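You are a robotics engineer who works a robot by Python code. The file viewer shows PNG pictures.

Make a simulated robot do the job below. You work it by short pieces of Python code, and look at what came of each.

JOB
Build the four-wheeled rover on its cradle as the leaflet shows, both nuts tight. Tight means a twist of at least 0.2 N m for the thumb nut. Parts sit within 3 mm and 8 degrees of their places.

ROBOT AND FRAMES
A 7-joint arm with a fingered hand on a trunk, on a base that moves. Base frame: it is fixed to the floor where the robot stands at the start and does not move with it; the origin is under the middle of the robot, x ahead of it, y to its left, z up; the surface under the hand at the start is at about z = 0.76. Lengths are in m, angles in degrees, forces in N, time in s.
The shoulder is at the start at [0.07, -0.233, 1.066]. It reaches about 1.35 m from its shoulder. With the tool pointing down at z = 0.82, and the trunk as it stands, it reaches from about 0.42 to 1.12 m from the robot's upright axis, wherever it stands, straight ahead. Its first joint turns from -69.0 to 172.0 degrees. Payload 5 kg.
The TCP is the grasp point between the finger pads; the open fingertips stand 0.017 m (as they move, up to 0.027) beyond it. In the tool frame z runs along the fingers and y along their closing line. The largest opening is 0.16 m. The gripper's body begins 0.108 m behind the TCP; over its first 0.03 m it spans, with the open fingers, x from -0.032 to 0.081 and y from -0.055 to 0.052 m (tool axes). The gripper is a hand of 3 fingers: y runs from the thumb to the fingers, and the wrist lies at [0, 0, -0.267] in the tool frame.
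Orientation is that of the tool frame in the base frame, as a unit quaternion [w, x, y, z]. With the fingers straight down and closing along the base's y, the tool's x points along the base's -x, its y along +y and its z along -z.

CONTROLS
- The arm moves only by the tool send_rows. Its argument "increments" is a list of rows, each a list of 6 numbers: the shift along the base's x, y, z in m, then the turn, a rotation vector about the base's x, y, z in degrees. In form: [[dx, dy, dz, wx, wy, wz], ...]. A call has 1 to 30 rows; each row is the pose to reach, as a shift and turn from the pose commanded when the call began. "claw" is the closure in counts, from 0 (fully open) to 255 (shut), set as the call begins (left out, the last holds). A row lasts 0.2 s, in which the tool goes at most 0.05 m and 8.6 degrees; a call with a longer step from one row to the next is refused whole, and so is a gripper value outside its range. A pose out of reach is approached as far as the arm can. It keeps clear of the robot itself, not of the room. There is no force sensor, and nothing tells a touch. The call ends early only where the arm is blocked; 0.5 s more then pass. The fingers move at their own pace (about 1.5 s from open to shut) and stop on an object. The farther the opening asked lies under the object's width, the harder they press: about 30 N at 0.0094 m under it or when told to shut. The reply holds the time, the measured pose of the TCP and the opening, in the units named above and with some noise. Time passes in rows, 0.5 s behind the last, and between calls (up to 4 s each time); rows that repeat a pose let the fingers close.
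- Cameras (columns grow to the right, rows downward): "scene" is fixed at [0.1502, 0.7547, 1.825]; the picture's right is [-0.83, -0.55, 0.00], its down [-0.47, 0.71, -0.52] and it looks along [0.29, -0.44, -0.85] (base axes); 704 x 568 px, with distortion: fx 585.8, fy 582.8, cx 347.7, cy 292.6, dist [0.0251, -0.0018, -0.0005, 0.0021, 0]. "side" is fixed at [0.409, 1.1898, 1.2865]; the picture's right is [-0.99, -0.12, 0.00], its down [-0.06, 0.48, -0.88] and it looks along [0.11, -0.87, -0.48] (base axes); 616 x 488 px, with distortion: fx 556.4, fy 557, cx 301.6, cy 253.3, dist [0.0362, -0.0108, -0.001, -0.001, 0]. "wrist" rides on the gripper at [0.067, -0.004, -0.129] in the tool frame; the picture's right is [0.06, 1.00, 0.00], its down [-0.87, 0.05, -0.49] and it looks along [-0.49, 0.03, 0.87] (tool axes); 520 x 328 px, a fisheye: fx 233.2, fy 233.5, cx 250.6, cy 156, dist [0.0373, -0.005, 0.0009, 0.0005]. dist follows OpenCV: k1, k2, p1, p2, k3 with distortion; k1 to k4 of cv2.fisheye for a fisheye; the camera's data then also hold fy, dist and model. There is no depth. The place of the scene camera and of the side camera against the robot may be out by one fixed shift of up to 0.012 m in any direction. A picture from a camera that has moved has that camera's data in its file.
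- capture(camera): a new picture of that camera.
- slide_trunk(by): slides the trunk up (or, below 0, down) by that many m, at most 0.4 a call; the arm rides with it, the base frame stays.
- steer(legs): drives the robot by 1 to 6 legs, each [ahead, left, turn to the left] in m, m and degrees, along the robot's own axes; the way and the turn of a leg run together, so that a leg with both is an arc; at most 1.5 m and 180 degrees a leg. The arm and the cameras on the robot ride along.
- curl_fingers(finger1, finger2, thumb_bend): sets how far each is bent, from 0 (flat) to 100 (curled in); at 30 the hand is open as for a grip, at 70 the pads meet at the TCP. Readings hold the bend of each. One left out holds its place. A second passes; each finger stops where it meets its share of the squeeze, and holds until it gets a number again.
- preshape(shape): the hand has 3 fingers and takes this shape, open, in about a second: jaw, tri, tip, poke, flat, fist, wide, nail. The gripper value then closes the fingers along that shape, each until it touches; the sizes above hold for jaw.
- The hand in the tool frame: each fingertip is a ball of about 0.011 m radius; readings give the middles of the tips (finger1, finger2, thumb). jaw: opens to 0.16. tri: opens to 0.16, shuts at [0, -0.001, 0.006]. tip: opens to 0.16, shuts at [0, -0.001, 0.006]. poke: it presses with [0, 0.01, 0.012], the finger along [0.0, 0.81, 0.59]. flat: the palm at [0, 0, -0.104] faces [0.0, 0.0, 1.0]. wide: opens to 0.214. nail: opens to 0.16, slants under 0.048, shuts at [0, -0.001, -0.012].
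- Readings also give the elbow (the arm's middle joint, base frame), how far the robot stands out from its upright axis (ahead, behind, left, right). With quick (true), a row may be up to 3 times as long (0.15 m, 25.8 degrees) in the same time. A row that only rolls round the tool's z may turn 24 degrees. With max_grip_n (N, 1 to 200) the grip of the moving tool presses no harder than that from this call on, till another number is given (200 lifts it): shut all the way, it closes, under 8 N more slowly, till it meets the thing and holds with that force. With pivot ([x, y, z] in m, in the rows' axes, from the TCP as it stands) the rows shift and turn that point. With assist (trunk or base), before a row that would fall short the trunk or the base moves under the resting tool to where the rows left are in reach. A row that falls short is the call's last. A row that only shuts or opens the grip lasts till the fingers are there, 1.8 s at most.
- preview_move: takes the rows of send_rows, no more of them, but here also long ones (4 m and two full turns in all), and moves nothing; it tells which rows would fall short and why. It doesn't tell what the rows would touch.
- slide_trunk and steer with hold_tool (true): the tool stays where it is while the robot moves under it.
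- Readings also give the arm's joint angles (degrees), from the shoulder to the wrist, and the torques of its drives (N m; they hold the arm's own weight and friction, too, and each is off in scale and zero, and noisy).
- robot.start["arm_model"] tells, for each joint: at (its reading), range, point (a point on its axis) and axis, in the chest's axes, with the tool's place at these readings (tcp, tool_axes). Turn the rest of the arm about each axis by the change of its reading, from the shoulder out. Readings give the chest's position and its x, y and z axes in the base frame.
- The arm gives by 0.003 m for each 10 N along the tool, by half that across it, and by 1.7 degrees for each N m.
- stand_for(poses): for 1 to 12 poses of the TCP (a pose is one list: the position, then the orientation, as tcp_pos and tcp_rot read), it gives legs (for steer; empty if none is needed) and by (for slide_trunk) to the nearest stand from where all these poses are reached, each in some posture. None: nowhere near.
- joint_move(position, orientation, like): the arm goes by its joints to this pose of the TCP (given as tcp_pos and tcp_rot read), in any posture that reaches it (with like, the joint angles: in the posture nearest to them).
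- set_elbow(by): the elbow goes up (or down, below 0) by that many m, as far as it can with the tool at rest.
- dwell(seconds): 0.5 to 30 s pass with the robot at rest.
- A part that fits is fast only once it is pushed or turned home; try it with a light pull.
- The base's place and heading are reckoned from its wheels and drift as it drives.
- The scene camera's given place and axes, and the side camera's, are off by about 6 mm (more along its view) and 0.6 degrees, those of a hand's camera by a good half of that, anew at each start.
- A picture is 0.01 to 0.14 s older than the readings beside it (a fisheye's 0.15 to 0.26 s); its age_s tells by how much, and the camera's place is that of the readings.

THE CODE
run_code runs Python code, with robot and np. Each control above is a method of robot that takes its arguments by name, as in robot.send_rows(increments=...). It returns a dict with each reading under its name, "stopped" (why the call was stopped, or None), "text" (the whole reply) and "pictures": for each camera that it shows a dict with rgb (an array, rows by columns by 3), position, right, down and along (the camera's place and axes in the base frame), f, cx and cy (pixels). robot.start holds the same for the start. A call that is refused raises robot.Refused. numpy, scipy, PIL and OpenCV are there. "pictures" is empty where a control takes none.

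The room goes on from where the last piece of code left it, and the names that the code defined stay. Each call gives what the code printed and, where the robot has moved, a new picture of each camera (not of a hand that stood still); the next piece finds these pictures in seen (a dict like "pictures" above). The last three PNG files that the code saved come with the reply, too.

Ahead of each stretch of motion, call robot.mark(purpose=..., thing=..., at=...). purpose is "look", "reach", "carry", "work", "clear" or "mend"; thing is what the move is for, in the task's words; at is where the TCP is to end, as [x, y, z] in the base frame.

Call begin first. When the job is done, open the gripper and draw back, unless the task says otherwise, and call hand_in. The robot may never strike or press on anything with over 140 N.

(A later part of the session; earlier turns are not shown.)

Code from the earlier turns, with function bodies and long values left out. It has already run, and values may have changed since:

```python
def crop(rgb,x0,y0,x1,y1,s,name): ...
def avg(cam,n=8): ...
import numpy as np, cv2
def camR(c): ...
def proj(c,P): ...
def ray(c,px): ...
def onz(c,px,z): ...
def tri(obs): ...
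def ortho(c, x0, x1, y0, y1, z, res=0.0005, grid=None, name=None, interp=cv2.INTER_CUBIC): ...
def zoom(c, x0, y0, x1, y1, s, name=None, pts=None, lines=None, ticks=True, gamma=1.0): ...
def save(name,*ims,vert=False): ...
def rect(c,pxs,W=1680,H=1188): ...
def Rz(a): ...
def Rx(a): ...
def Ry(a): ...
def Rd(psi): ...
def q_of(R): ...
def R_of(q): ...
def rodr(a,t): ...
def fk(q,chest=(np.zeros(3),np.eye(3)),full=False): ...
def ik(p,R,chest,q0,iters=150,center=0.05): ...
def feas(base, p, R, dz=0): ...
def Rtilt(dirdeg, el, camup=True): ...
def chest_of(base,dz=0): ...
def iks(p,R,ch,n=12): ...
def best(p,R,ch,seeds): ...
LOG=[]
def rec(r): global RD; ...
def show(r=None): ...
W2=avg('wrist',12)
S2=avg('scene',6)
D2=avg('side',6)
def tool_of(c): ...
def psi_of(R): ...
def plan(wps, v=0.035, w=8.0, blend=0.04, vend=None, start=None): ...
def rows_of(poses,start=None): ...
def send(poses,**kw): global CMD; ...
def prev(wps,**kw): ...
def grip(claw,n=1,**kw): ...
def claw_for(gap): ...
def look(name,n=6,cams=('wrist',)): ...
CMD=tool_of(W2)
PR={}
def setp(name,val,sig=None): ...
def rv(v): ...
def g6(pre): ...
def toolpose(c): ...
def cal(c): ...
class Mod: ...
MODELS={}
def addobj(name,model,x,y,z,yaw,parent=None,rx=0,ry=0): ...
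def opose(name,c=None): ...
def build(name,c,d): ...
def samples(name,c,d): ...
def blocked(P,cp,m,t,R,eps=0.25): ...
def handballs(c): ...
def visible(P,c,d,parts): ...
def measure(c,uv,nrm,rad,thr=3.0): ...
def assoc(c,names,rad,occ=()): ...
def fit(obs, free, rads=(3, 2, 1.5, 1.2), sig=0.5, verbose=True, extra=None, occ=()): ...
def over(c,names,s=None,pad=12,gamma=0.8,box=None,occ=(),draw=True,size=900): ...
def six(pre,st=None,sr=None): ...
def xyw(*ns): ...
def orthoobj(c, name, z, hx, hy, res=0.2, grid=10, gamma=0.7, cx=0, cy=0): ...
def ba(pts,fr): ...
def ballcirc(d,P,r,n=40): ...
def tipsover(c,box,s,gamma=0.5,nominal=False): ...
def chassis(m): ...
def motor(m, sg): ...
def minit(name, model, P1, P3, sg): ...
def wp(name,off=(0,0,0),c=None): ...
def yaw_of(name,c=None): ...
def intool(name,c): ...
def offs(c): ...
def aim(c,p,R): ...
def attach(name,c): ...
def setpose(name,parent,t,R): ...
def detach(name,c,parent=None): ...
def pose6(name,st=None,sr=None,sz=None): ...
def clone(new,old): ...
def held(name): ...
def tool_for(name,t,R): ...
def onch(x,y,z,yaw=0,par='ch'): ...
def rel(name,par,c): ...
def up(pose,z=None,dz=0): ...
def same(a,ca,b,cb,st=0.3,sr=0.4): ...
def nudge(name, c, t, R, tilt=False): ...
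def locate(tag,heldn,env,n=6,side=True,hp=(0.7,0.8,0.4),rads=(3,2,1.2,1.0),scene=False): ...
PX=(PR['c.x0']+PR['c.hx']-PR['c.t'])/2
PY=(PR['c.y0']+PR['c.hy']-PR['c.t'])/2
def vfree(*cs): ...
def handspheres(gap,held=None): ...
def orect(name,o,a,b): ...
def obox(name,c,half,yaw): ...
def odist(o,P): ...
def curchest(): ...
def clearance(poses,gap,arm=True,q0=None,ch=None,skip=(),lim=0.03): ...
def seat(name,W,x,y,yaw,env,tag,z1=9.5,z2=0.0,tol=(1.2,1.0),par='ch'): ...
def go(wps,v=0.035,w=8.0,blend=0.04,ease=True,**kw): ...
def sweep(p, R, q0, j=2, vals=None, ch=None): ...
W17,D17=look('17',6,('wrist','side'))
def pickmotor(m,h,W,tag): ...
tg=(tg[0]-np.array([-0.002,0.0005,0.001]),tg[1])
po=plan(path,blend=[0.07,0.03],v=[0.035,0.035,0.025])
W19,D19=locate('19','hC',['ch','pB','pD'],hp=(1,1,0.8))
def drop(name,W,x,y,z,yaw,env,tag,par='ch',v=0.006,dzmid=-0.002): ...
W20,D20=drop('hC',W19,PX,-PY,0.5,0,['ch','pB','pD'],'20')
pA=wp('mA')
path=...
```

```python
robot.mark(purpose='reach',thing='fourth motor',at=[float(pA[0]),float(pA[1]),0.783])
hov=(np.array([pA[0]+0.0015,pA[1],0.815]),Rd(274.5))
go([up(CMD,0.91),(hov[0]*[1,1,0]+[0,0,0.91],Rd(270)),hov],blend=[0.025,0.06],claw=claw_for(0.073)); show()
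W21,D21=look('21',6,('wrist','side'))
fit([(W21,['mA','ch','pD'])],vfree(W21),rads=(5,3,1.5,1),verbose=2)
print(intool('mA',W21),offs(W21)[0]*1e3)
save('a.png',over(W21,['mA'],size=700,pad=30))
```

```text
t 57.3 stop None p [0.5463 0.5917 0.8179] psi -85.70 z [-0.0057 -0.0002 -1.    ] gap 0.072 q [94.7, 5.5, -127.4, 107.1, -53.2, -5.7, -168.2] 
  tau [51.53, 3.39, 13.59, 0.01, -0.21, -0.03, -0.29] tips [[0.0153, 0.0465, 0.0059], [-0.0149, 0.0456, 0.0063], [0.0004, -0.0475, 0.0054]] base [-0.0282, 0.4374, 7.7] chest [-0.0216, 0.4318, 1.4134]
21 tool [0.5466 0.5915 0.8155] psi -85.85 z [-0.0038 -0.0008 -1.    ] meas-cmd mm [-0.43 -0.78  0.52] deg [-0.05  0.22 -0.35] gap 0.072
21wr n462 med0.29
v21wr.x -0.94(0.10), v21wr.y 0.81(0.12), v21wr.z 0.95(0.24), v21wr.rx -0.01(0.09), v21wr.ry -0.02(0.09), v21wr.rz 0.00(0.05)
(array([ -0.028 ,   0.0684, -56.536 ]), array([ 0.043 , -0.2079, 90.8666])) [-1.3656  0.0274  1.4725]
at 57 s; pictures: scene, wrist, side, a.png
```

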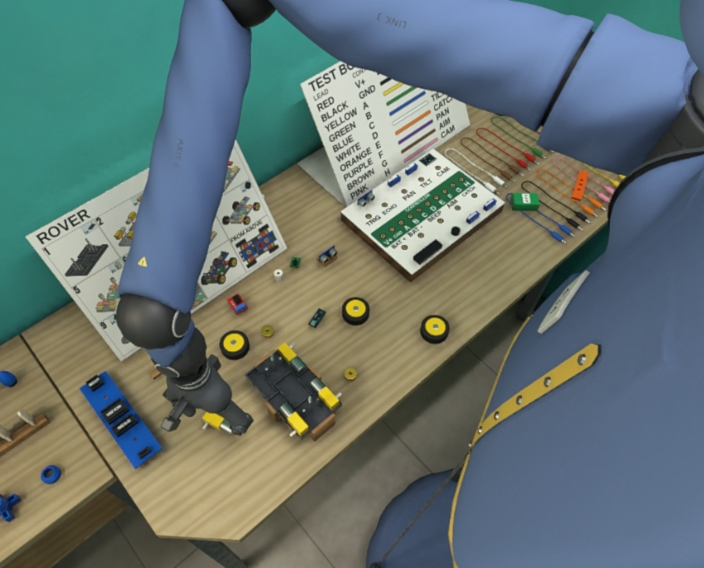

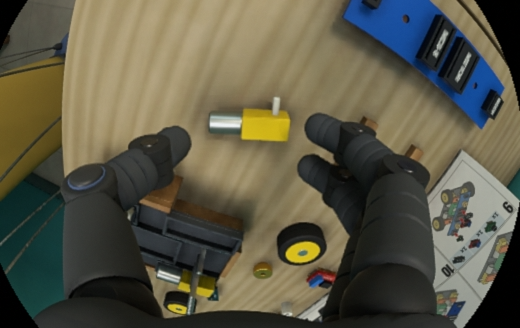

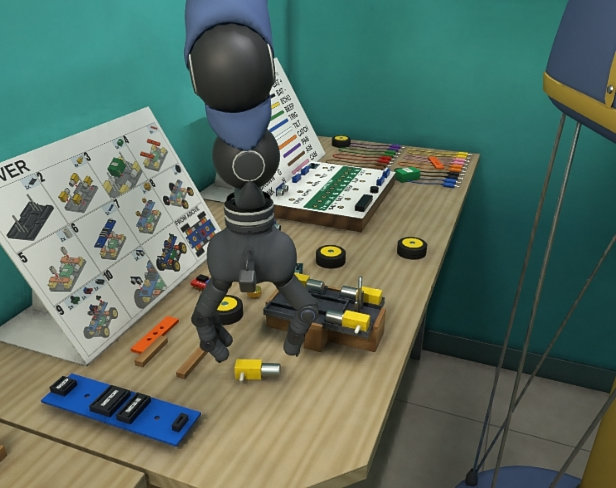

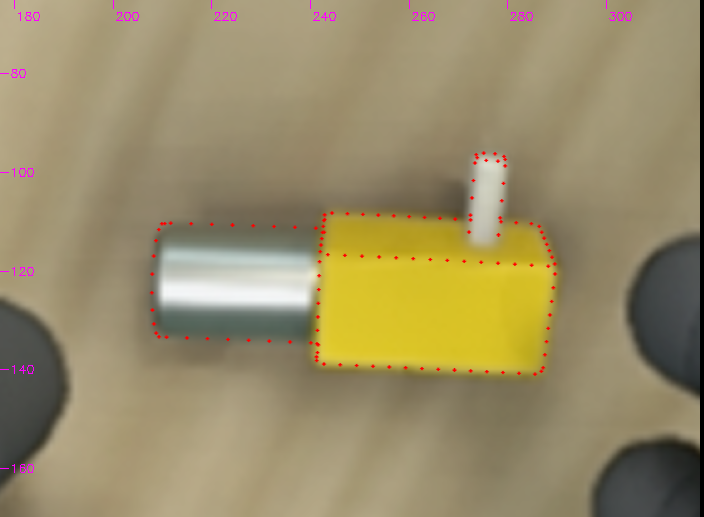

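```python
def pickmotor(m,h,W,tag):
    go([aim(W,wp(m,(-0.7,-0.7,23.3)),Rd(yaw_of(m)-90))],v=0.02,ease=False)
    grip(255,max_grip_n=10); show()
    Wg=look(tag,5); clone(h,m); attach(h,Wg); fit([(Wg,[h])],pose6(h,2,0.7,1),rads=(4,2,1.2))
    PR[h+'.rx']=0; PR[h+'.ry']=0.3
    assert 0.05<RD['finger_gap']<0.06
pickmotor('mA','hA',W21,'22')
tg=tool_for('hA',*onch(PX,PY,12,0)); tg=(tg[0]-np.array([-0.002,0.0,0.0015]),tg[1])
path=[up(CMD,0.87),up(tg,0.87),tg]
po=plan(path,blend=[0.025,0.02],v=[0.03,0.03,0.02]); clearance(po,0.056)
robot.mark(purpose='carry',thing='fourth motor',at=[float(x) for x in tg[0]])
send(po); show()
W23,D23=locate('23','hA',['ch','pB','pD','pC'],hp=(1,1,0.8)); print(rel('hA','ch',W23),offs(W23)[0]*1e3)
save('a.png',over(W23,['hA','ch'],size=900,gamma=0.6,box=(130,80,350,240),occ=['pB','pC','pD']),over(D23,['hA'],size=600,occ=['ch']))
```

```text
t 59.9 stop None p [0.5438 0.5909 0.7834] psi -85.06 z [ 0.0012  0.0043 -1.    ] gap 0.0571 q [92.5, 4.7, -129.5, 105.3, -51.0, -7.6, -170.0] 
  tau [51.35, 1.89, 13.31, 0.29, -0.23, -0.1, -0.21] tips [[0.0148, 0.0386, 0.0056], [-0.0155, 0.0374, 0.0061], [0.0003, -0.0397, 0.0053]] base [-0.0282, 0.4374, 7.7] chest [-0.0216, 0.4319, 1.4137]
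22 tool [0.545  0.5896 0.7828] psi -84.99 z [ 0.0016  0.0052 -1.    ] meas-cmd mm [-1.26 -1.87  1.01] deg [ 0.24  0.11 -0.36] gap 0.0571
22wr n95 med0.21
hA.x -1.02(0.29), hA.y 0.07(0.16), hA.z -21.51(0.46), hA.yaw 89.72(0.35), hA.rx -0.14(0.52), hA.ry -0.94(0.47)
{} rows 11 ik err 0.0000 margin (np.float64(1.5), 0, array([  93.,    5., -129.,  105.,  -52.,   -7., -170.])) q end [  91.   18. -122.  117.  -61.  -13. -152.]
t 62.6 stop None p [0.5162 0.4948 0.8373] psi -104.54 z [-0.006  -0.0021 -1.    ] gap 0.0567 q [96.3, 14.7, -128.5, 118.4, -54.3, -10.9, -149.6] 
  tau [49.3, 2.06, 12.61, 1.41, -0.12, -0.08, -0.23] tips [[0.0148, 0.0386, 0.0056], [-0.0155, 0.0374, 0.0061], [-0.0001, -0.0399, 0.0047]] base [-0.0282, 0.4374, 7.7] chest [-0.0213, 0.4298, 1.4118]
23 tool [0.5175 0.4931 0.8368] psi -104.45 z [-0.0031 -0.0023 -1.    ] meas-cmd mm [-0.47 -2.08  1.83] deg [0.16 0.1  0.06] gap 0.0567
23wr n612 med0.26 | 23si n103 med0.26
v23wr.x -1.52(0.05), v23wr.y 1.53(0.10), v23wr.z -0.78(0.15), v23wr.rx -0.01(0.08), v23wr.ry -0.04(0.06), v23wr.rz -0.13(0.05), hA.x -0.96(0.23), hA.y -0.15(0.16), hA.z -21.71(0.32), hA.yaw 89.57(0.36), hA.rx -0.47(0.52), hA.ry -0.72(0.52)
(array([47.46, 35.97, 11.35]), array([-0.9 ,  0.56, -0.22])) [-1.9869 -0.5483  1.0504]
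at 63 s; pictures: scene, wrist, side, a.png
```

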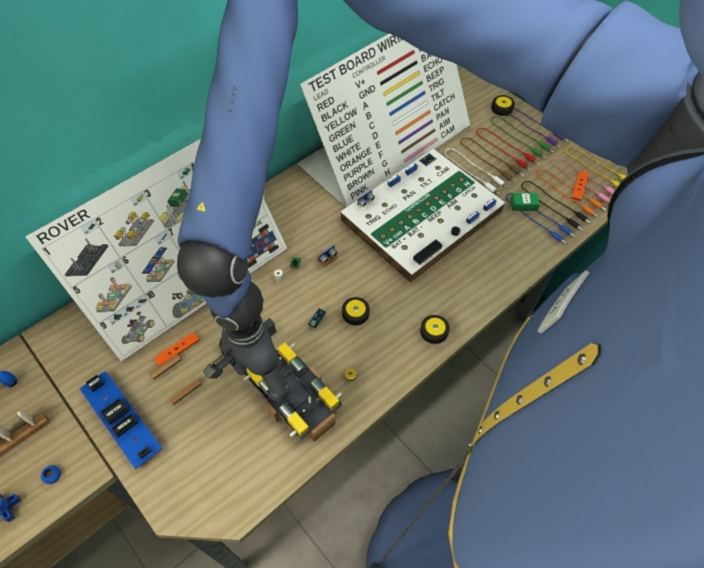

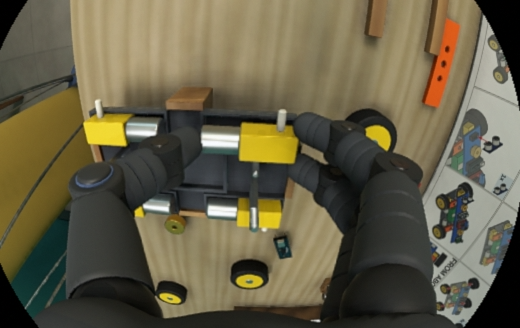

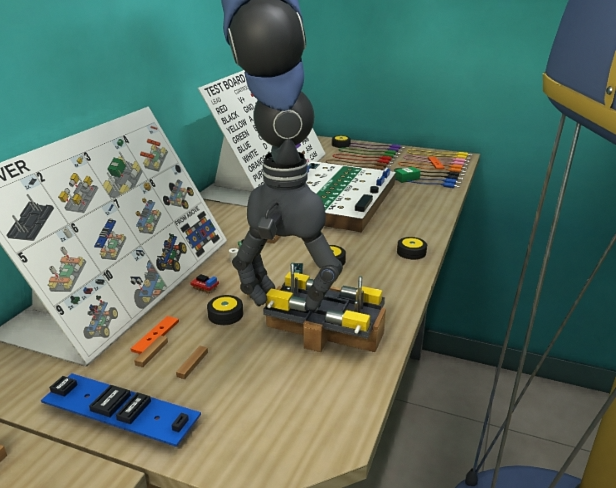

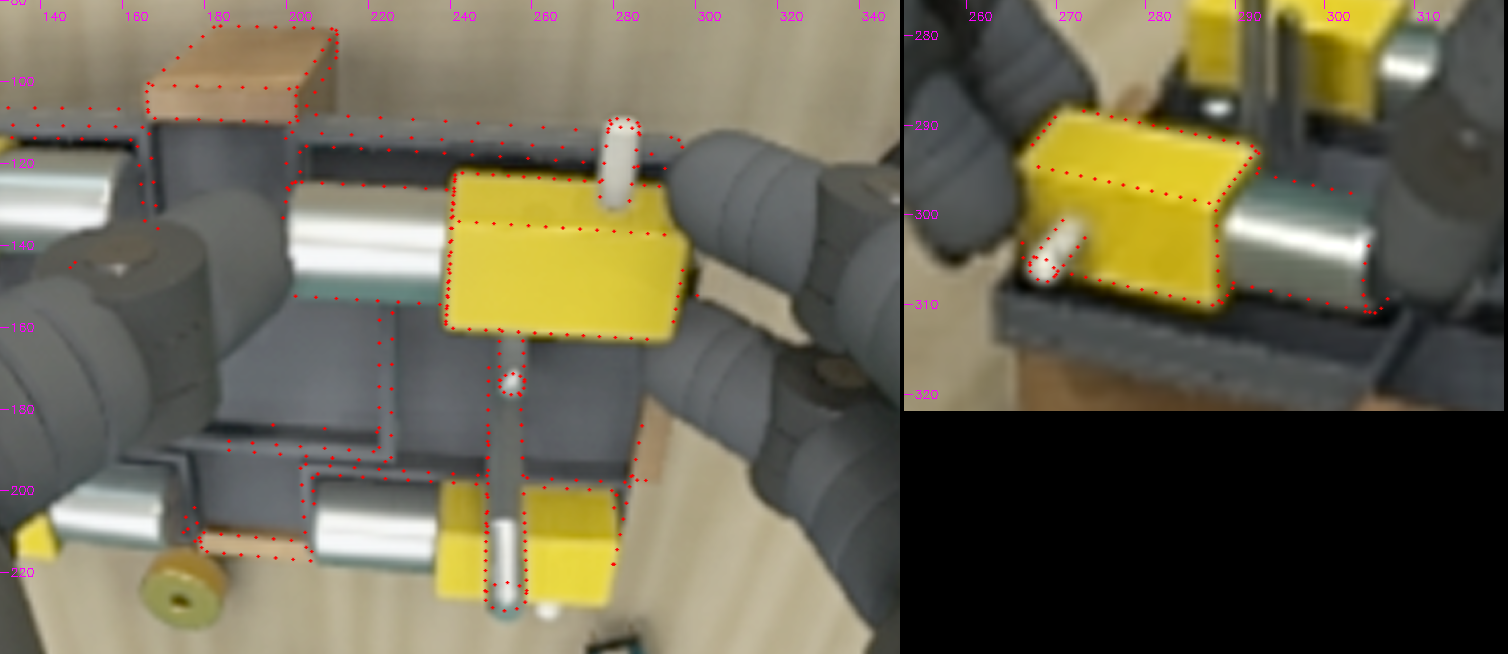

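```python
W24,D24=drop('hA',W23,PX,PY,1.5,0,['ch','pB','pD','pC'],'24')
save('a.png',zoom(S2,500,180,550,225,14),zoom(D2,385,155,430,192,14))
save('b.png',zoom(S2,555,160,610,215,12),zoom(D2,415,145,460,180,14))
```

```text
24 tool [0.5164 0.4945 0.8267] psi -104.52 z [-0.0053 -0.0029 -1.    ] meas-cmd mm [-1.89 -1.24  1.56] deg [ 0.12  0.23 -0.23] gap 0.0564
24wr n590 med0.28 | 24si n83 med0.27
v24wr.x 0.54(0.05), v24wr.y 1.09(0.10), v24wr.z -0.09(0.14), v24wr.rx 0.03(0.08), v24wr.ry -0.07(0.07), v24wr.rz -0.01(0.05), hA.x -0.83(0.24), hA.y -0.59(0.14), hA.z -21.58(0.26), hA.yaw 89.47(0.32), hA.rx -0.73(0.45), hA.ry -1.29(0.55)
(array([47.62, 36.93,  2.06]), array([-1.49,  0.91, -0.27])) [-1.3496 -0.1481  1.4701]
t 63.7 stop None p [0.5158 0.4948 0.8283] psi -104.54 z [-0.006  -0.0021 -1.    ] gap 0.0564 q [95.5, 14.6, -128.8, 117.7, -54.0, -11.4, -150.1] 
  tau [49.96, 3.03, 12.26, 1.64, -0.45, -0.36, -0.21] tips [[0.0154, 0.0376, 0.0061], [-0.0155, 0.0374, 0.0061], [-0.0004, -0.0399, 0.0062]] base [-0.0282, 0.4374, 7.7] chest [-0.0215, 0.4299, 1.4118]
at 64 s; pictures: scene, wrist, side, a.png, b.png
```

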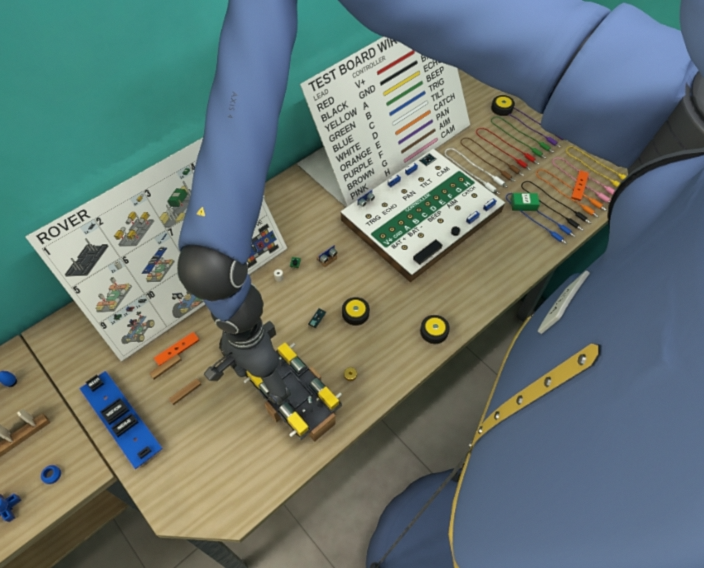

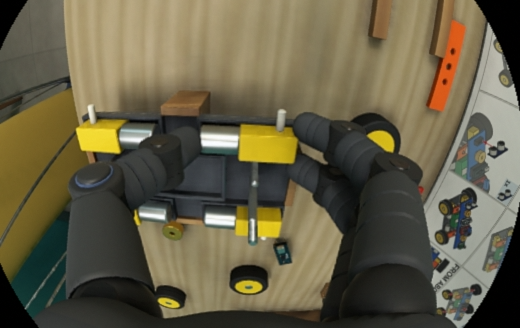

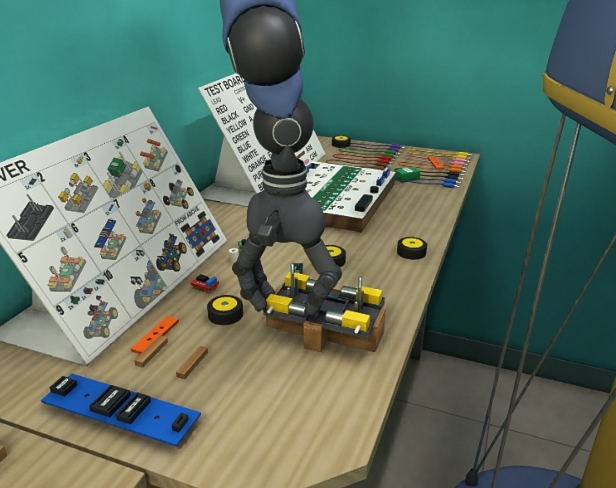

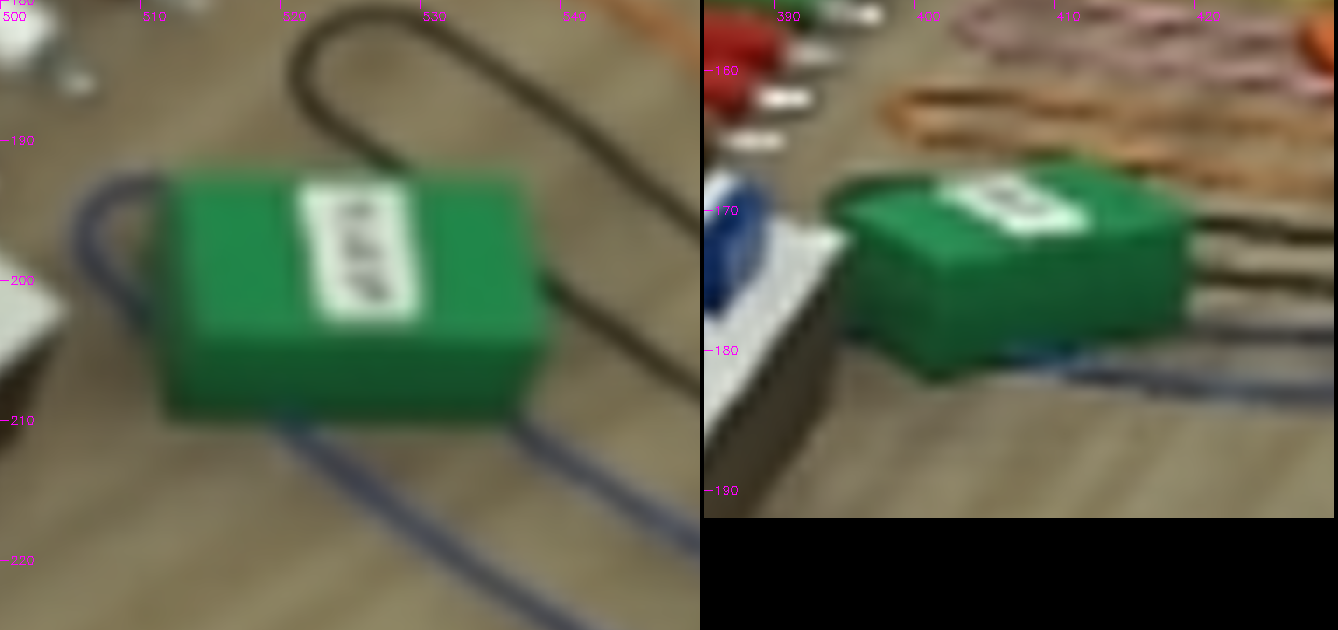

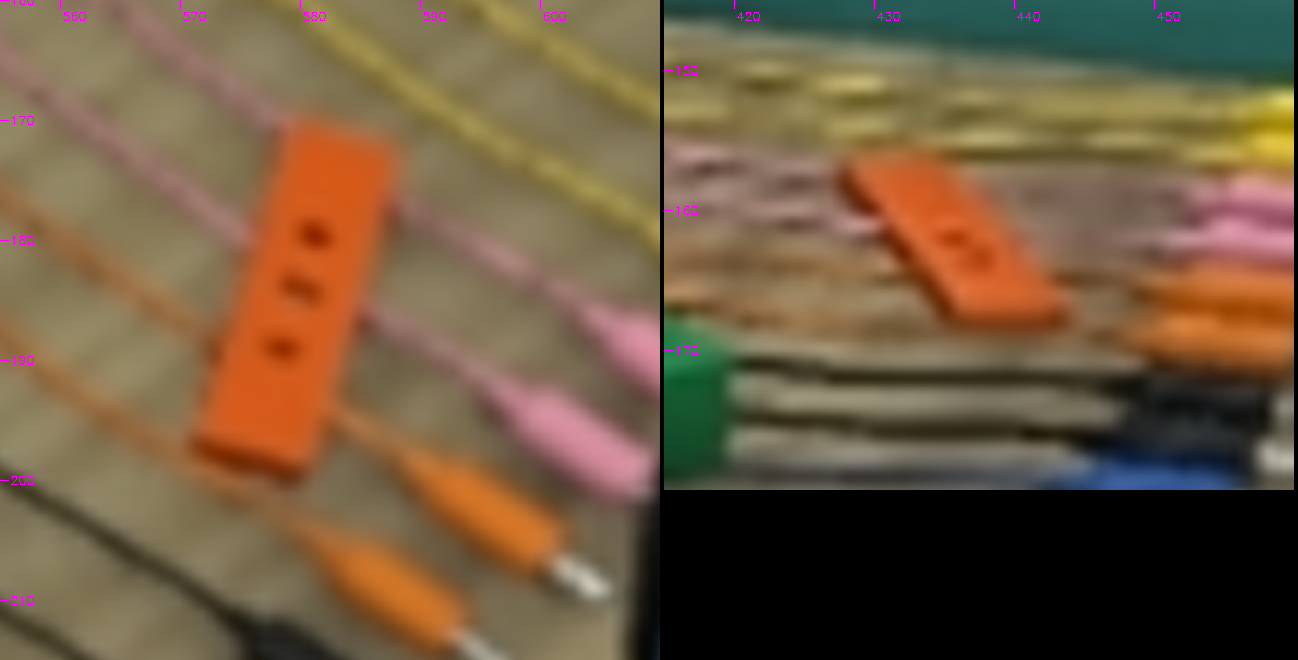

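```python
detach('hA',W24,'ch'); clone('pA','hA'); PR['pA.z']=1; PR['pA.rx']=PR['pA.ry']=0
robot.mark(purpose='clear',thing='fourth motor',at=[float(CMD[0][0]),float(CMD[0][1]),0.90])
grip(claw_for(0.067))
cS,cD=cal(S2),cal(D2)
Bp=[tri([(cS,a),(cD,b)]) for a,b in [((512.2,192.6),(394.3,169.8)),((537,192.6),(411.5,166.3)),((539,204),(420,170.5)),((514,204),(402,173.8))]]; print(Bp)
Bp=np.array([b[0] for b in Bp])*1e3; d=(Bp[0]+Bp[3]-Bp[1]-Bp[2])/2; print(np.linalg.norm(d),np.linalg.norm(Bp[0]+Bp[1]-Bp[2]-Bp[3])/2)
for k,v,s in [('b.x',27.5,2),('b.y',17.5,2),('b.h',21,3),('s.x',46,2),('s.y',10,1),('s.t',4,1),('s.r0',3.6,0.5),('s.r1',2.8,0.5),('s.p',16.4,0.5)]: setp(k,v,s)
def battery(m):
    m.box(-PR['b.x'],PR['b.x'],-PR['b.y'],PR['b.y'],-PR['b.h'],0,n=(16,12,6),wb=0.5)
def strap(m):
    m.box(-PR['s.x'],PR['s.x'],-PR['s.y'],PR['s.y'],-PR['s.t'],0,n=(24,7,0),wb=0.5)
    m.circle((0,0,0),2,PR['s.r0'],14); m.circle((PR['s.p'],0,0),2,PR['s.r1'],12); m.circle((-PR['s.p'],0,0),2,PR['s.r1'],12)
MODELS['battery']=battery; MODELS['strap']=strap
c=Bp.mean(0); addobj('bat','battery',c[0],c[1],c[2],np.degrees(np.arctan2(d[1],d[0])))
fit([(S2,['bat']),(D2,['bat'])],pose6('bat',5,3)+['b.x','b.y','b.h'],rads=(2,1.5,1));
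p=tri([(cS,(580,183.7)),(cD,(436.3,162.8))]); print(p); e=onz(cS,np.array([(583.8,171),(575.5,197.5)]),p[0][2]); d=e[1]-e[0]; print(np.linalg.norm(d))
addobj('s2','strap',*(p[0]*1e3),np.degrees(np.arctan2(d[1],d[0])))
p=tri([(cS,(176.5,348.3)),(cD,(155.3,333.3)),(cal(W2),(295,114.3))]); print(p)
addobj('s1','strap',*(p[0]*1e3),75)
fit([(S2,['s1','s2']),(D2,['s1','s2']),(W2,['s1']),(W23,['s1']),(W24,['s1'])],pose6('s1',5,3)+pose6('s2',5,3)+['s.x','s.y','s.t','s.r0','s.r1','s.p'],rads=(2,1.5,1));
save('a.png',over(S2,['bat'],size=450),over(D2,['bat'],size=450),over(S2,['s2'],size=450))
save('b.png',over(W24,['s1'],size=600),over(D2,['s1'],size=600))
```

```text
[(array([ 0.3346, -0.2134,  0.7829]), [array([0.09, 0.09]), array([-0.11, -0.05])]), (array([ 0.2877, -0.246 ,  0.7824]), [array([-0.17, -0.17]), array([0.2 , 0.08])]), (array([ 0.2684, -0.2156,  0.7829]), [array([0.15, 0.15]), array([-0.17, -0.07])]), (array([ 0.316 , -0.1833,  0.7838]), [array([0.12, 0.12]), array([-0.14, -0.06])])]
57.320934775284314 35.68508322658529
2sc n92 med0.15 | 2si n96 med0.18
bat.x 301.26(0.37), bat.y -213.74(0.86), bat.z 783.48(0.63), bat.yaw 32.78(1.26), bat.rx -0.21(1.32), bat.ry -0.22(1.22), b.x 28.77(0.42), b.y 17.13(0.54), b.h 22.86(1.08)
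(array([ 0.2141, -0.348 ,  0.7605]), [array([0.71, 0.73]), array([-0.8 , -0.33])])
0.09202428607461857
(array([0.7211, 0.52  , 0.764 ]), [array([-0.23,  0.03]), array([ 0.14, -0.03]), array([-0.11, -0.09])])
2sc n258 med0.16 | 2si n249 med0.26 | 2wr n131 med0.21 | 23wr n116 med0.27 | 24wr n116 med0.21
s1.x 721.82(0.16), s1.y 519.90(0.10), s1.z 765.28(0.18), s1.yaw 73.29(0.32), s1.rx -0.07(0.42), s1.ry -0.87(0.97), s2.x 215.37(0.27), s2.y -343.57(0.92), s2.z 764.65(0.70), s2.yaw 100.87(0.60), s2.rx 0.24(0.69), s2.ry 0.06(2.14), s.x 46.25(0.13), s.y 10.77(0.16), s.t 5.31(0.33), s.r0 3.37(0.13), s.r1 2.97(0.10), s.p 16.06(0.13)
at 65 s; pictures: scene, wrist, side, a.png, b.png
```

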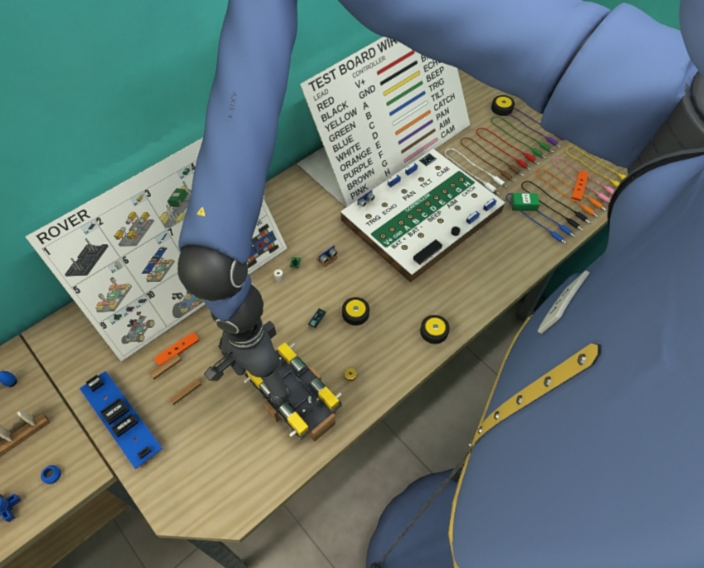

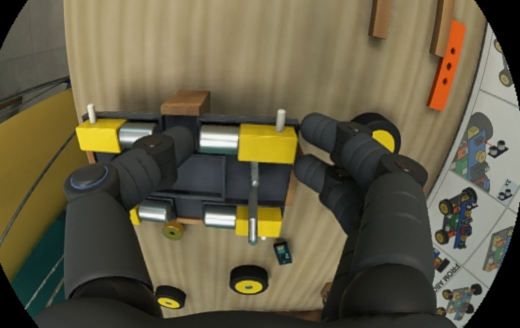

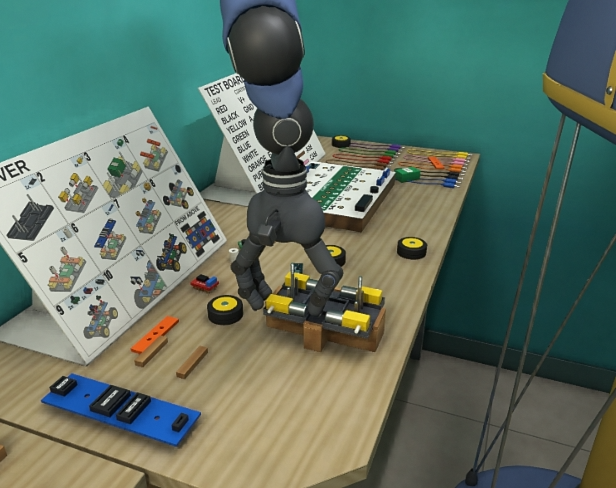

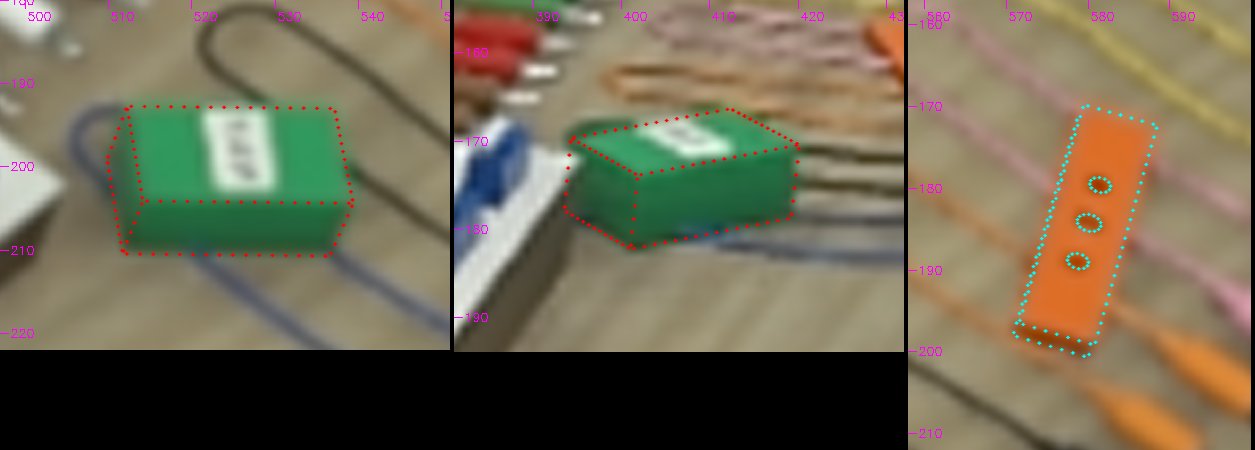

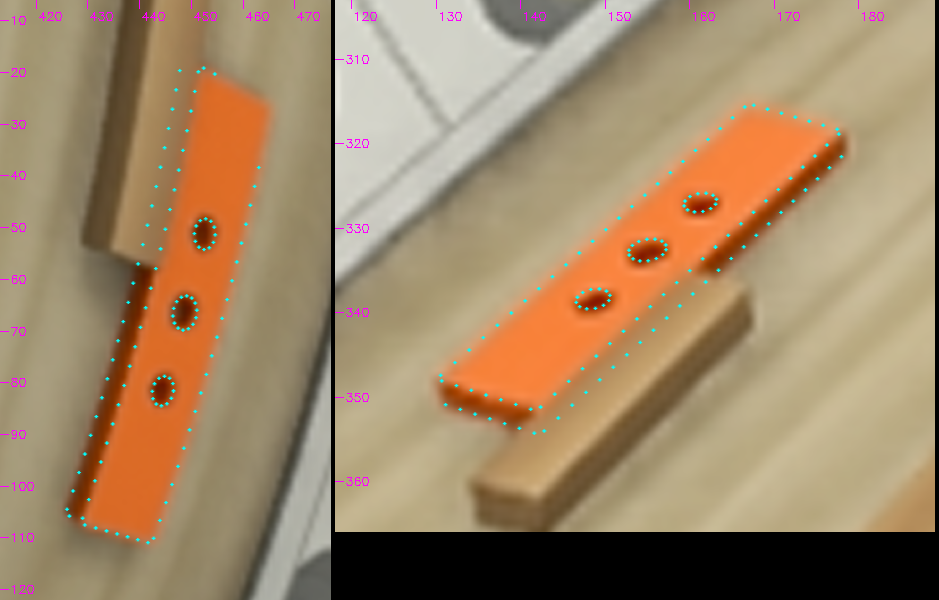

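```python
go([up(CMD,0.905)])
W25=look('25',6)
rec(robot.preshape(shape='nail')); RD['cmd']=CMD; show()
robot.mark(purpose='reach',thing='battery',at=[0.301,-0.214,0.79])
grip(claw_for(0.047)); show()
W26,D26,S26=look('26',6,('wrist','side','scene'))
save('a.png',tipsover(D26,(225,170,345,280),9,gamma=0.55))
save('b.png',tipsover(W26,(130,90,370,220),6,gamma=0.55))
```

```text
25 tool [0.5177 0.496  0.9057] psi -104.41 z [-0.0036 -0.0021 -1.    ] meas-cmd mm [-0.55  0.24  0.69] deg [ 0.17  0.13 -0.12] gap 0.0669
t 67.5 stop None p [0.516  0.4952 0.9063] psi -104.54 z [-0.006  -0.0021 -1.    ] gap 0.1589 q [102.0, 15.9, -125.5, 122.5, -56.8, -6.3, -146.7] 
  tau [48.9, 1.07, 13.09, 1.03, -0.24, -0.12, -0.29] tips [[0.0155, 0.0887, 0.0071], [-0.015, 0.0889, 0.0066], [0.0003, -0.09, 0.0062]] base [-0.0282, 0.4374, 7.7] chest [-0.023, 0.4319, 1.4144]
t 70.2 stop None p [0.516  0.4952 0.9063] psi -104.54 z [-0.006  -0.0021 -1.    ] gap 0.0475 q [102.0, 15.9, -125.5, 122.5, -56.8, -6.3, -146.7] 
  tau [48.78, 1.55, 12.93, 0.86, -0.26, -0.15, -0.22] tips [[0.0145, 0.0333, -0.0121], [-0.0148, 0.0329, -0.0117], [0.0002, -0.0347, -0.0124]] base [-0.0282, 0.4374, 7.7] chest [-0.023, 0.4319, 1.4144]
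26 tool [0.5176 0.4961 0.9057] psi -104.41 z [-0.0036 -0.0023 -1.    ] meas-cmd mm [-0.64  0.41  0.7 ] deg [ 0.16  0.13 -0.11] gap 0.0475
at 70 s; pictures: scene, wrist, side, a.png, b.png
```

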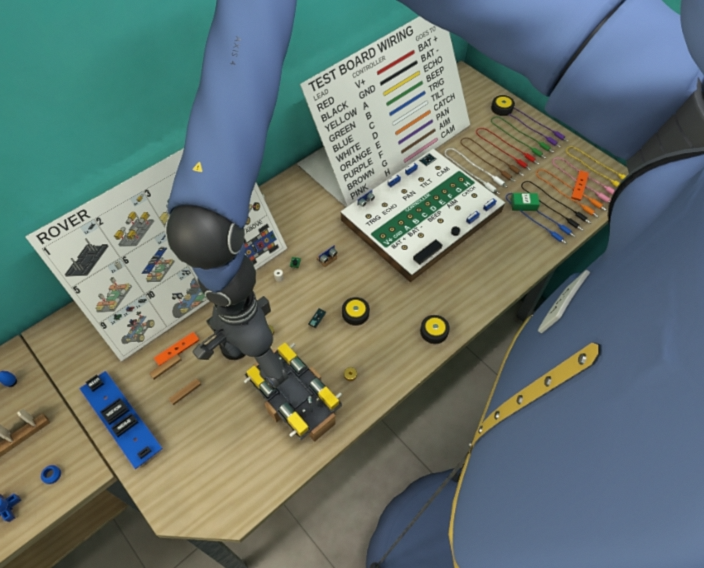

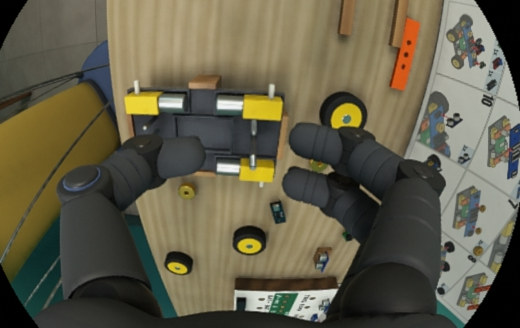

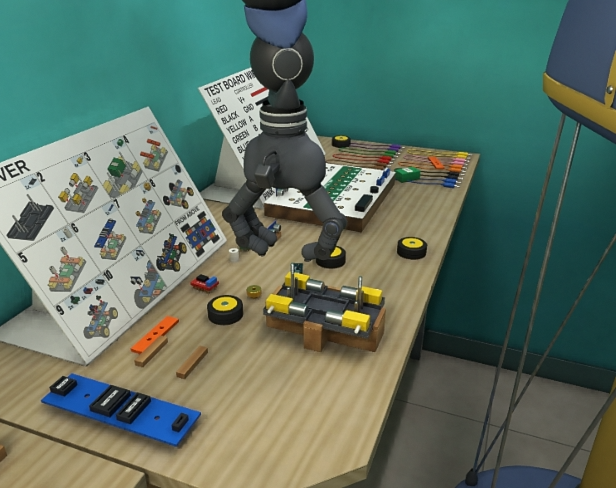

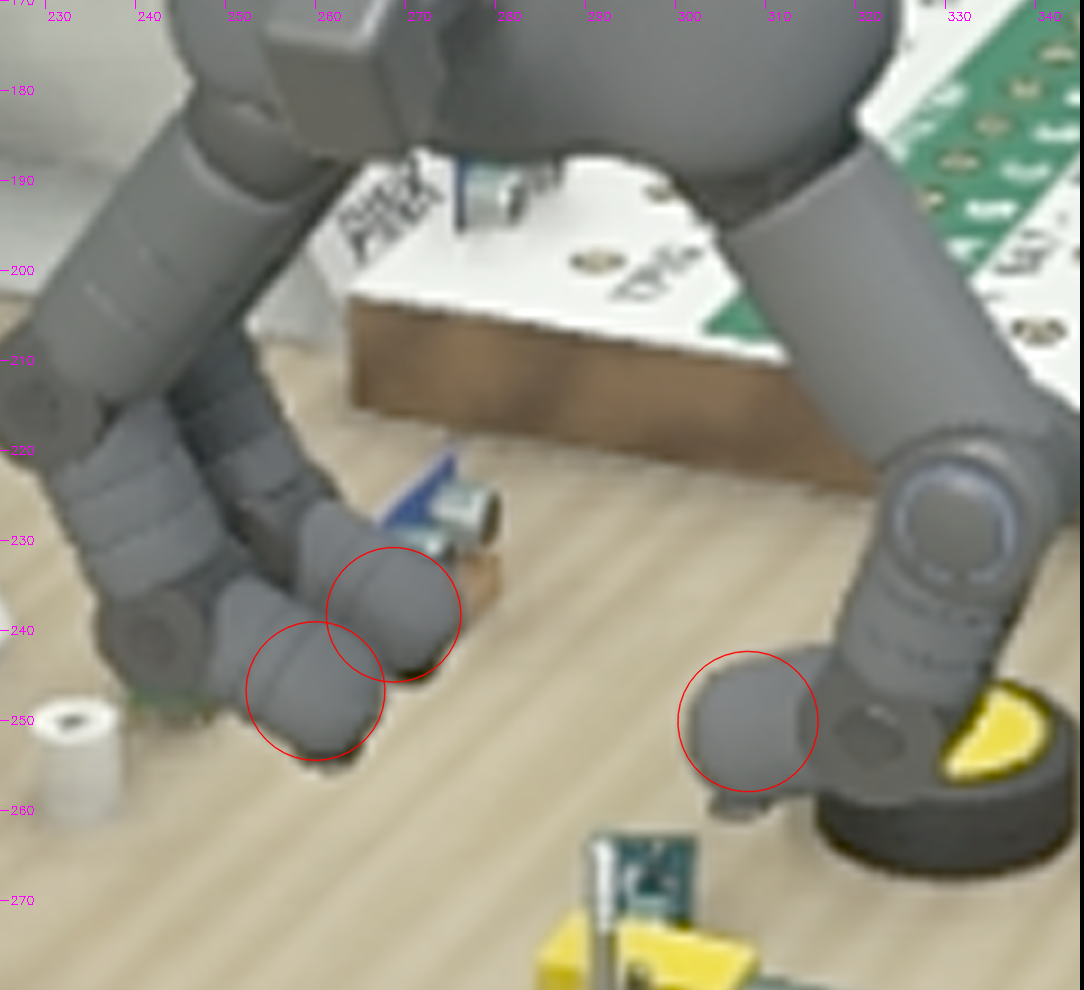

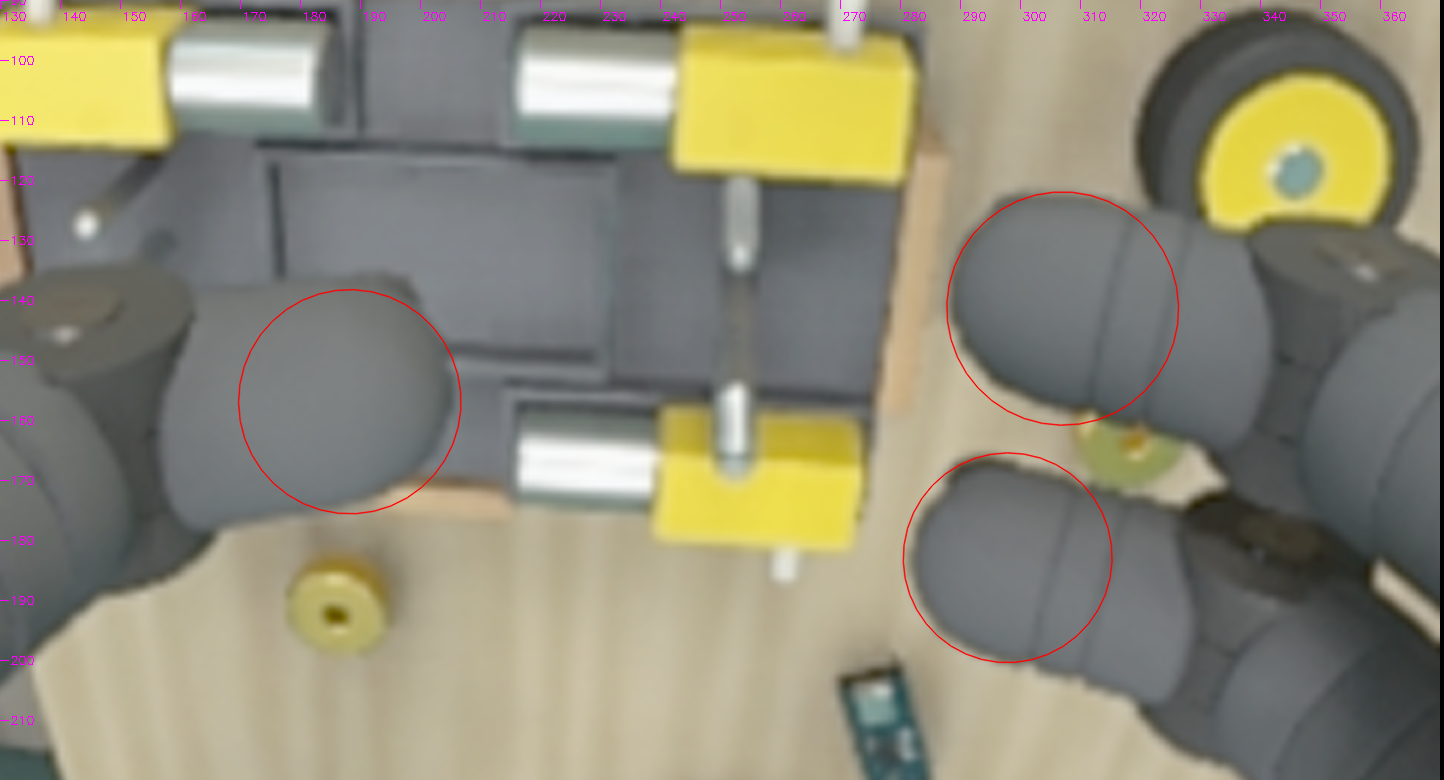

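```python
for r in LOG[-22:]: print(r['shape'],r['finger_gap'],r['bend'],r['fingertips'][0][1],r['fingertips'][2][1])
fit([(W25,['ch','pA','pB','pC','pD']),(D26,['pA','pB','pC','pD'])],vfree(W25)+sum([pose6(n,1,1) for n in['pA','pB','pC','pD']],[]),rads=(3,1.5,1),occ=['ch']);
def curl(f1=None,f2=None,th=None):
    kw={k:float(v) for k,v in(('finger1',f1),('finger2',f2),('thumb_bend',th)) if v is not None}
    rec(robot.curl_fingers(**kw)); RD['cmd']=CMD; print(RD['shape'],RD['bend'],RD['fingertips'],RD['finger_gap'],RD['stopped'])
curl(56,25,56)
```

```text
jaw 0.0773 [51.0, 51.0, 51.0] 0.0485 -0.0514
jaw 0.0773 [51.0, 51.0, 51.0] 0.0485 -0.0514
jaw 0.0574 [56.0, 56.0, 55.0] 0.0378 -0.042
jaw 0.055 [58.0, 55.0, 56.0] 0.0344 -0.0391
jaw 0.055 [58.0, 55.0, 56.0] 0.0344 -0.0391
jaw 0.0556 [58.0, 55.0, 56.0] 0.0336 -0.0396
jaw 0.0693 [52.0, 53.0, 53.0] 0.0464 -0.0463
jaw 0.0722 [52.0, 52.0, 52.0] 0.0464 -0.0476
jaw 0.0722 [52.0, 52.0, 52.0] 0.0464 -0.0476
jaw 0.0554 [58.0, 55.0, 56.0] 0.0359 -0.0404
jaw 0.0544 [58.0, 55.0, 56.0] 0.0336 -0.0404
jaw 0.0553 [59.0, 55.0, 56.0] 0.0339 -0.0402
jaw 0.0683 [53.0, 53.0, 53.0] 0.0447 -0.046
jaw 0.072 [52.0, 52.0, 52.0] 0.0465 -0.0475
jaw 0.072 [52.0, 52.0, 52.0] 0.0465 -0.0475
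jaw 0.0571 [56.0, 56.0, 56.0] 0.0386 -0.0397
jaw 0.0567 [56.0, 56.0, 56.0] 0.0386 -0.0399
jaw 0.0564 [56.0, 56.0, 55.0] 0.0376 -0.0399
jaw 0.0667 [54.0, 54.0, 53.0] 0.0435 -0.0449
jaw 0.0669 [54.0, 53.0, 53.0] 0.0443 -0.0449
nail 0.1589 [31.0, 31.0, 32.0] 0.0887 -0.09
nail 0.0475 [63.0, 63.0, 50.0] 0.0333 -0.0347
25wr n794 med0.29 | 26si n385 med0.19
pA.x 47.89(0.23), pA.y 36.38(0.26), pA.z 1.21(0.31), pA.yaw -0.14(0.40), pA.rx -0.99(0.62), pA.ry 0.15(0.61), pB.x -46.63(0.35), pB.y -36.30(0.75), pB.z 1.46(0.52), pB.yaw -180.37(0.80), pB.rx -0.72(0.82), pB.ry -0.38(0.68), pC.x 47.98(0.21), pC.y -36.33(0.40), pC.z 1.13(0.37), pC.yaw -0.31(0.52), pC.rx -0.52(0.69), pC.ry -0.03(0.60), pD.x -46.92(0.21), pD.y 36.23(0.23), pD.z 1.56(0.26), pD.yaw -180.26(0.37), pD.rx -0.99(0.58), pD.ry -0.31(0.52)
fingers [67.0, 59.0, 56.0] [[0.0144, 0.0249, -0.006], [-0.0144, 0.038, -0.0062], [-0.0002, -0.0256, -0.0109]] 0.0366 None
at 71 s; pictures: scene, wrist, side
```

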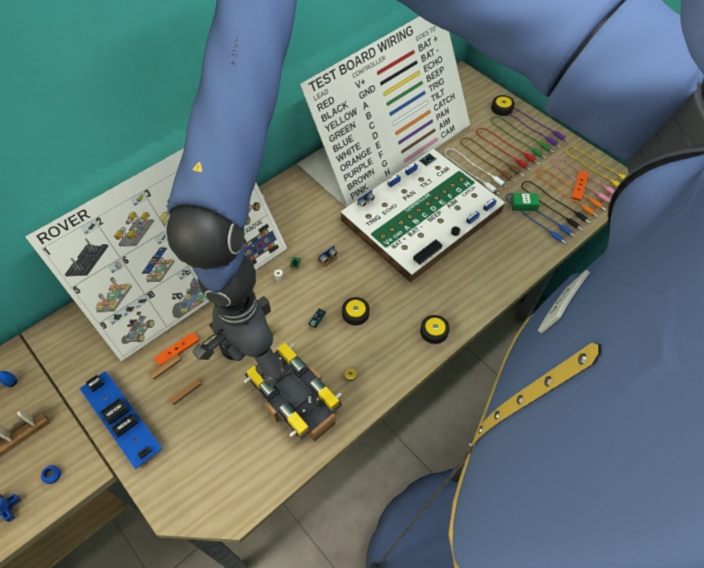

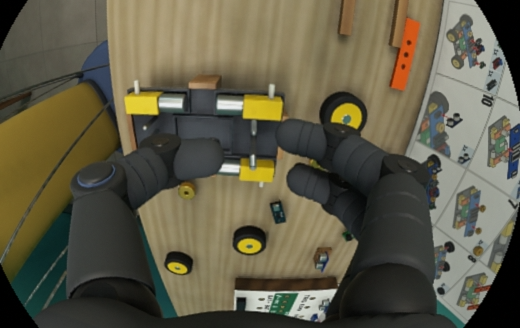

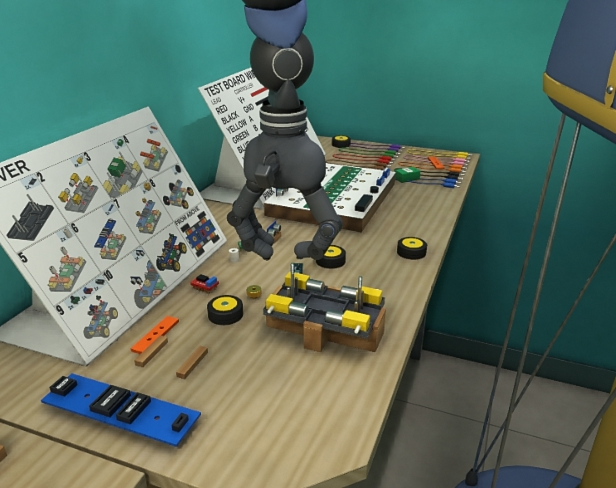

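```python
zoom(D2,400,300,616,440,6,'a.png',gamma=0.6)
PB=wp('bat'); psiB=yaw_of('bat')+90-105.5; print(PB,psiB)
print(onz(cD,np.array([(425,352),(500,364),(560,374)]),0.0))
print(onz(cD,np.array([(335,133),(400,141),(479,151)]),0.76))
path=[([0.50,0.30,0.92],Rd(185)),([0.40,0.0,0.91],Rd(95)),([0.31,-0.21,0.835],Rd(psiB))]
po=plan(path,blend=0.15,v=0.04); q=clearance(po,0.1,lim=0.2); print(fk(q,curchest(),True)[2])
print(prev(path,blend=0.15,v=0.04))
```

```text
[ 0.3013 -0.2137  0.7835] 17.278207704180858
[[ 0.1556 -0.4633  0.    ]
 [-0.1019 -0.4277  0.    ]
 [-0.2957 -0.3989  0.    ]]
[[ 0.5153 -0.6046  0.76  ]
 [ 0.3064 -0.541   0.76  ]
 [ 0.0766 -0.4665  0.76  ]]
{'leaf': (np.float64(197.0), 3, 2), 'test': (np.float64(197.3), 23, 24), 'testbase': (np.float64(197.6), 24, 24), 'board': (np.float64(40.9), 33, 12), 'wall': (np.float64(167.0), 3, 49), 'wallR': (np.float64(18.1), 30, 65)} rows 34 ik err 0.0000 margin (np.float64(4.7), 16, array([  90.,   73., -116.,  139.,  -73.,  -19.,  -57.])) q end [  56.  108. -102.  123.  -46.  -13.   -1.]
[[ 0.0615  0.3004  1.4151]
 [ 0.0735  0.2133  1.4151]
 [ 0.0523  0.0488  1.4446]
 [ 0.0288 -0.3431  1.4873]
 [ 0.3158 -0.2305  1.1935]
 [ 0.31   -0.2101  1.1017]
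 [ 0.31   -0.2101  1.0467]]
would fall short: row 21 (row 21: joint 2, 7 at its end (1 is at the shoulder); short by 0.015 m and 209.0 degrees; another posture of the arm reaches the last pose; with assist the robot looks for a place from which the rows are in reach)
fingertips at the last pose, as now bent (base frame): [[0.286, -0.191, 0.843], [0.311, -0.17, 0.843], [0.315, -0.234, 0.848]]
at 71 s; pictures: scene, wrist, side, a.png
```

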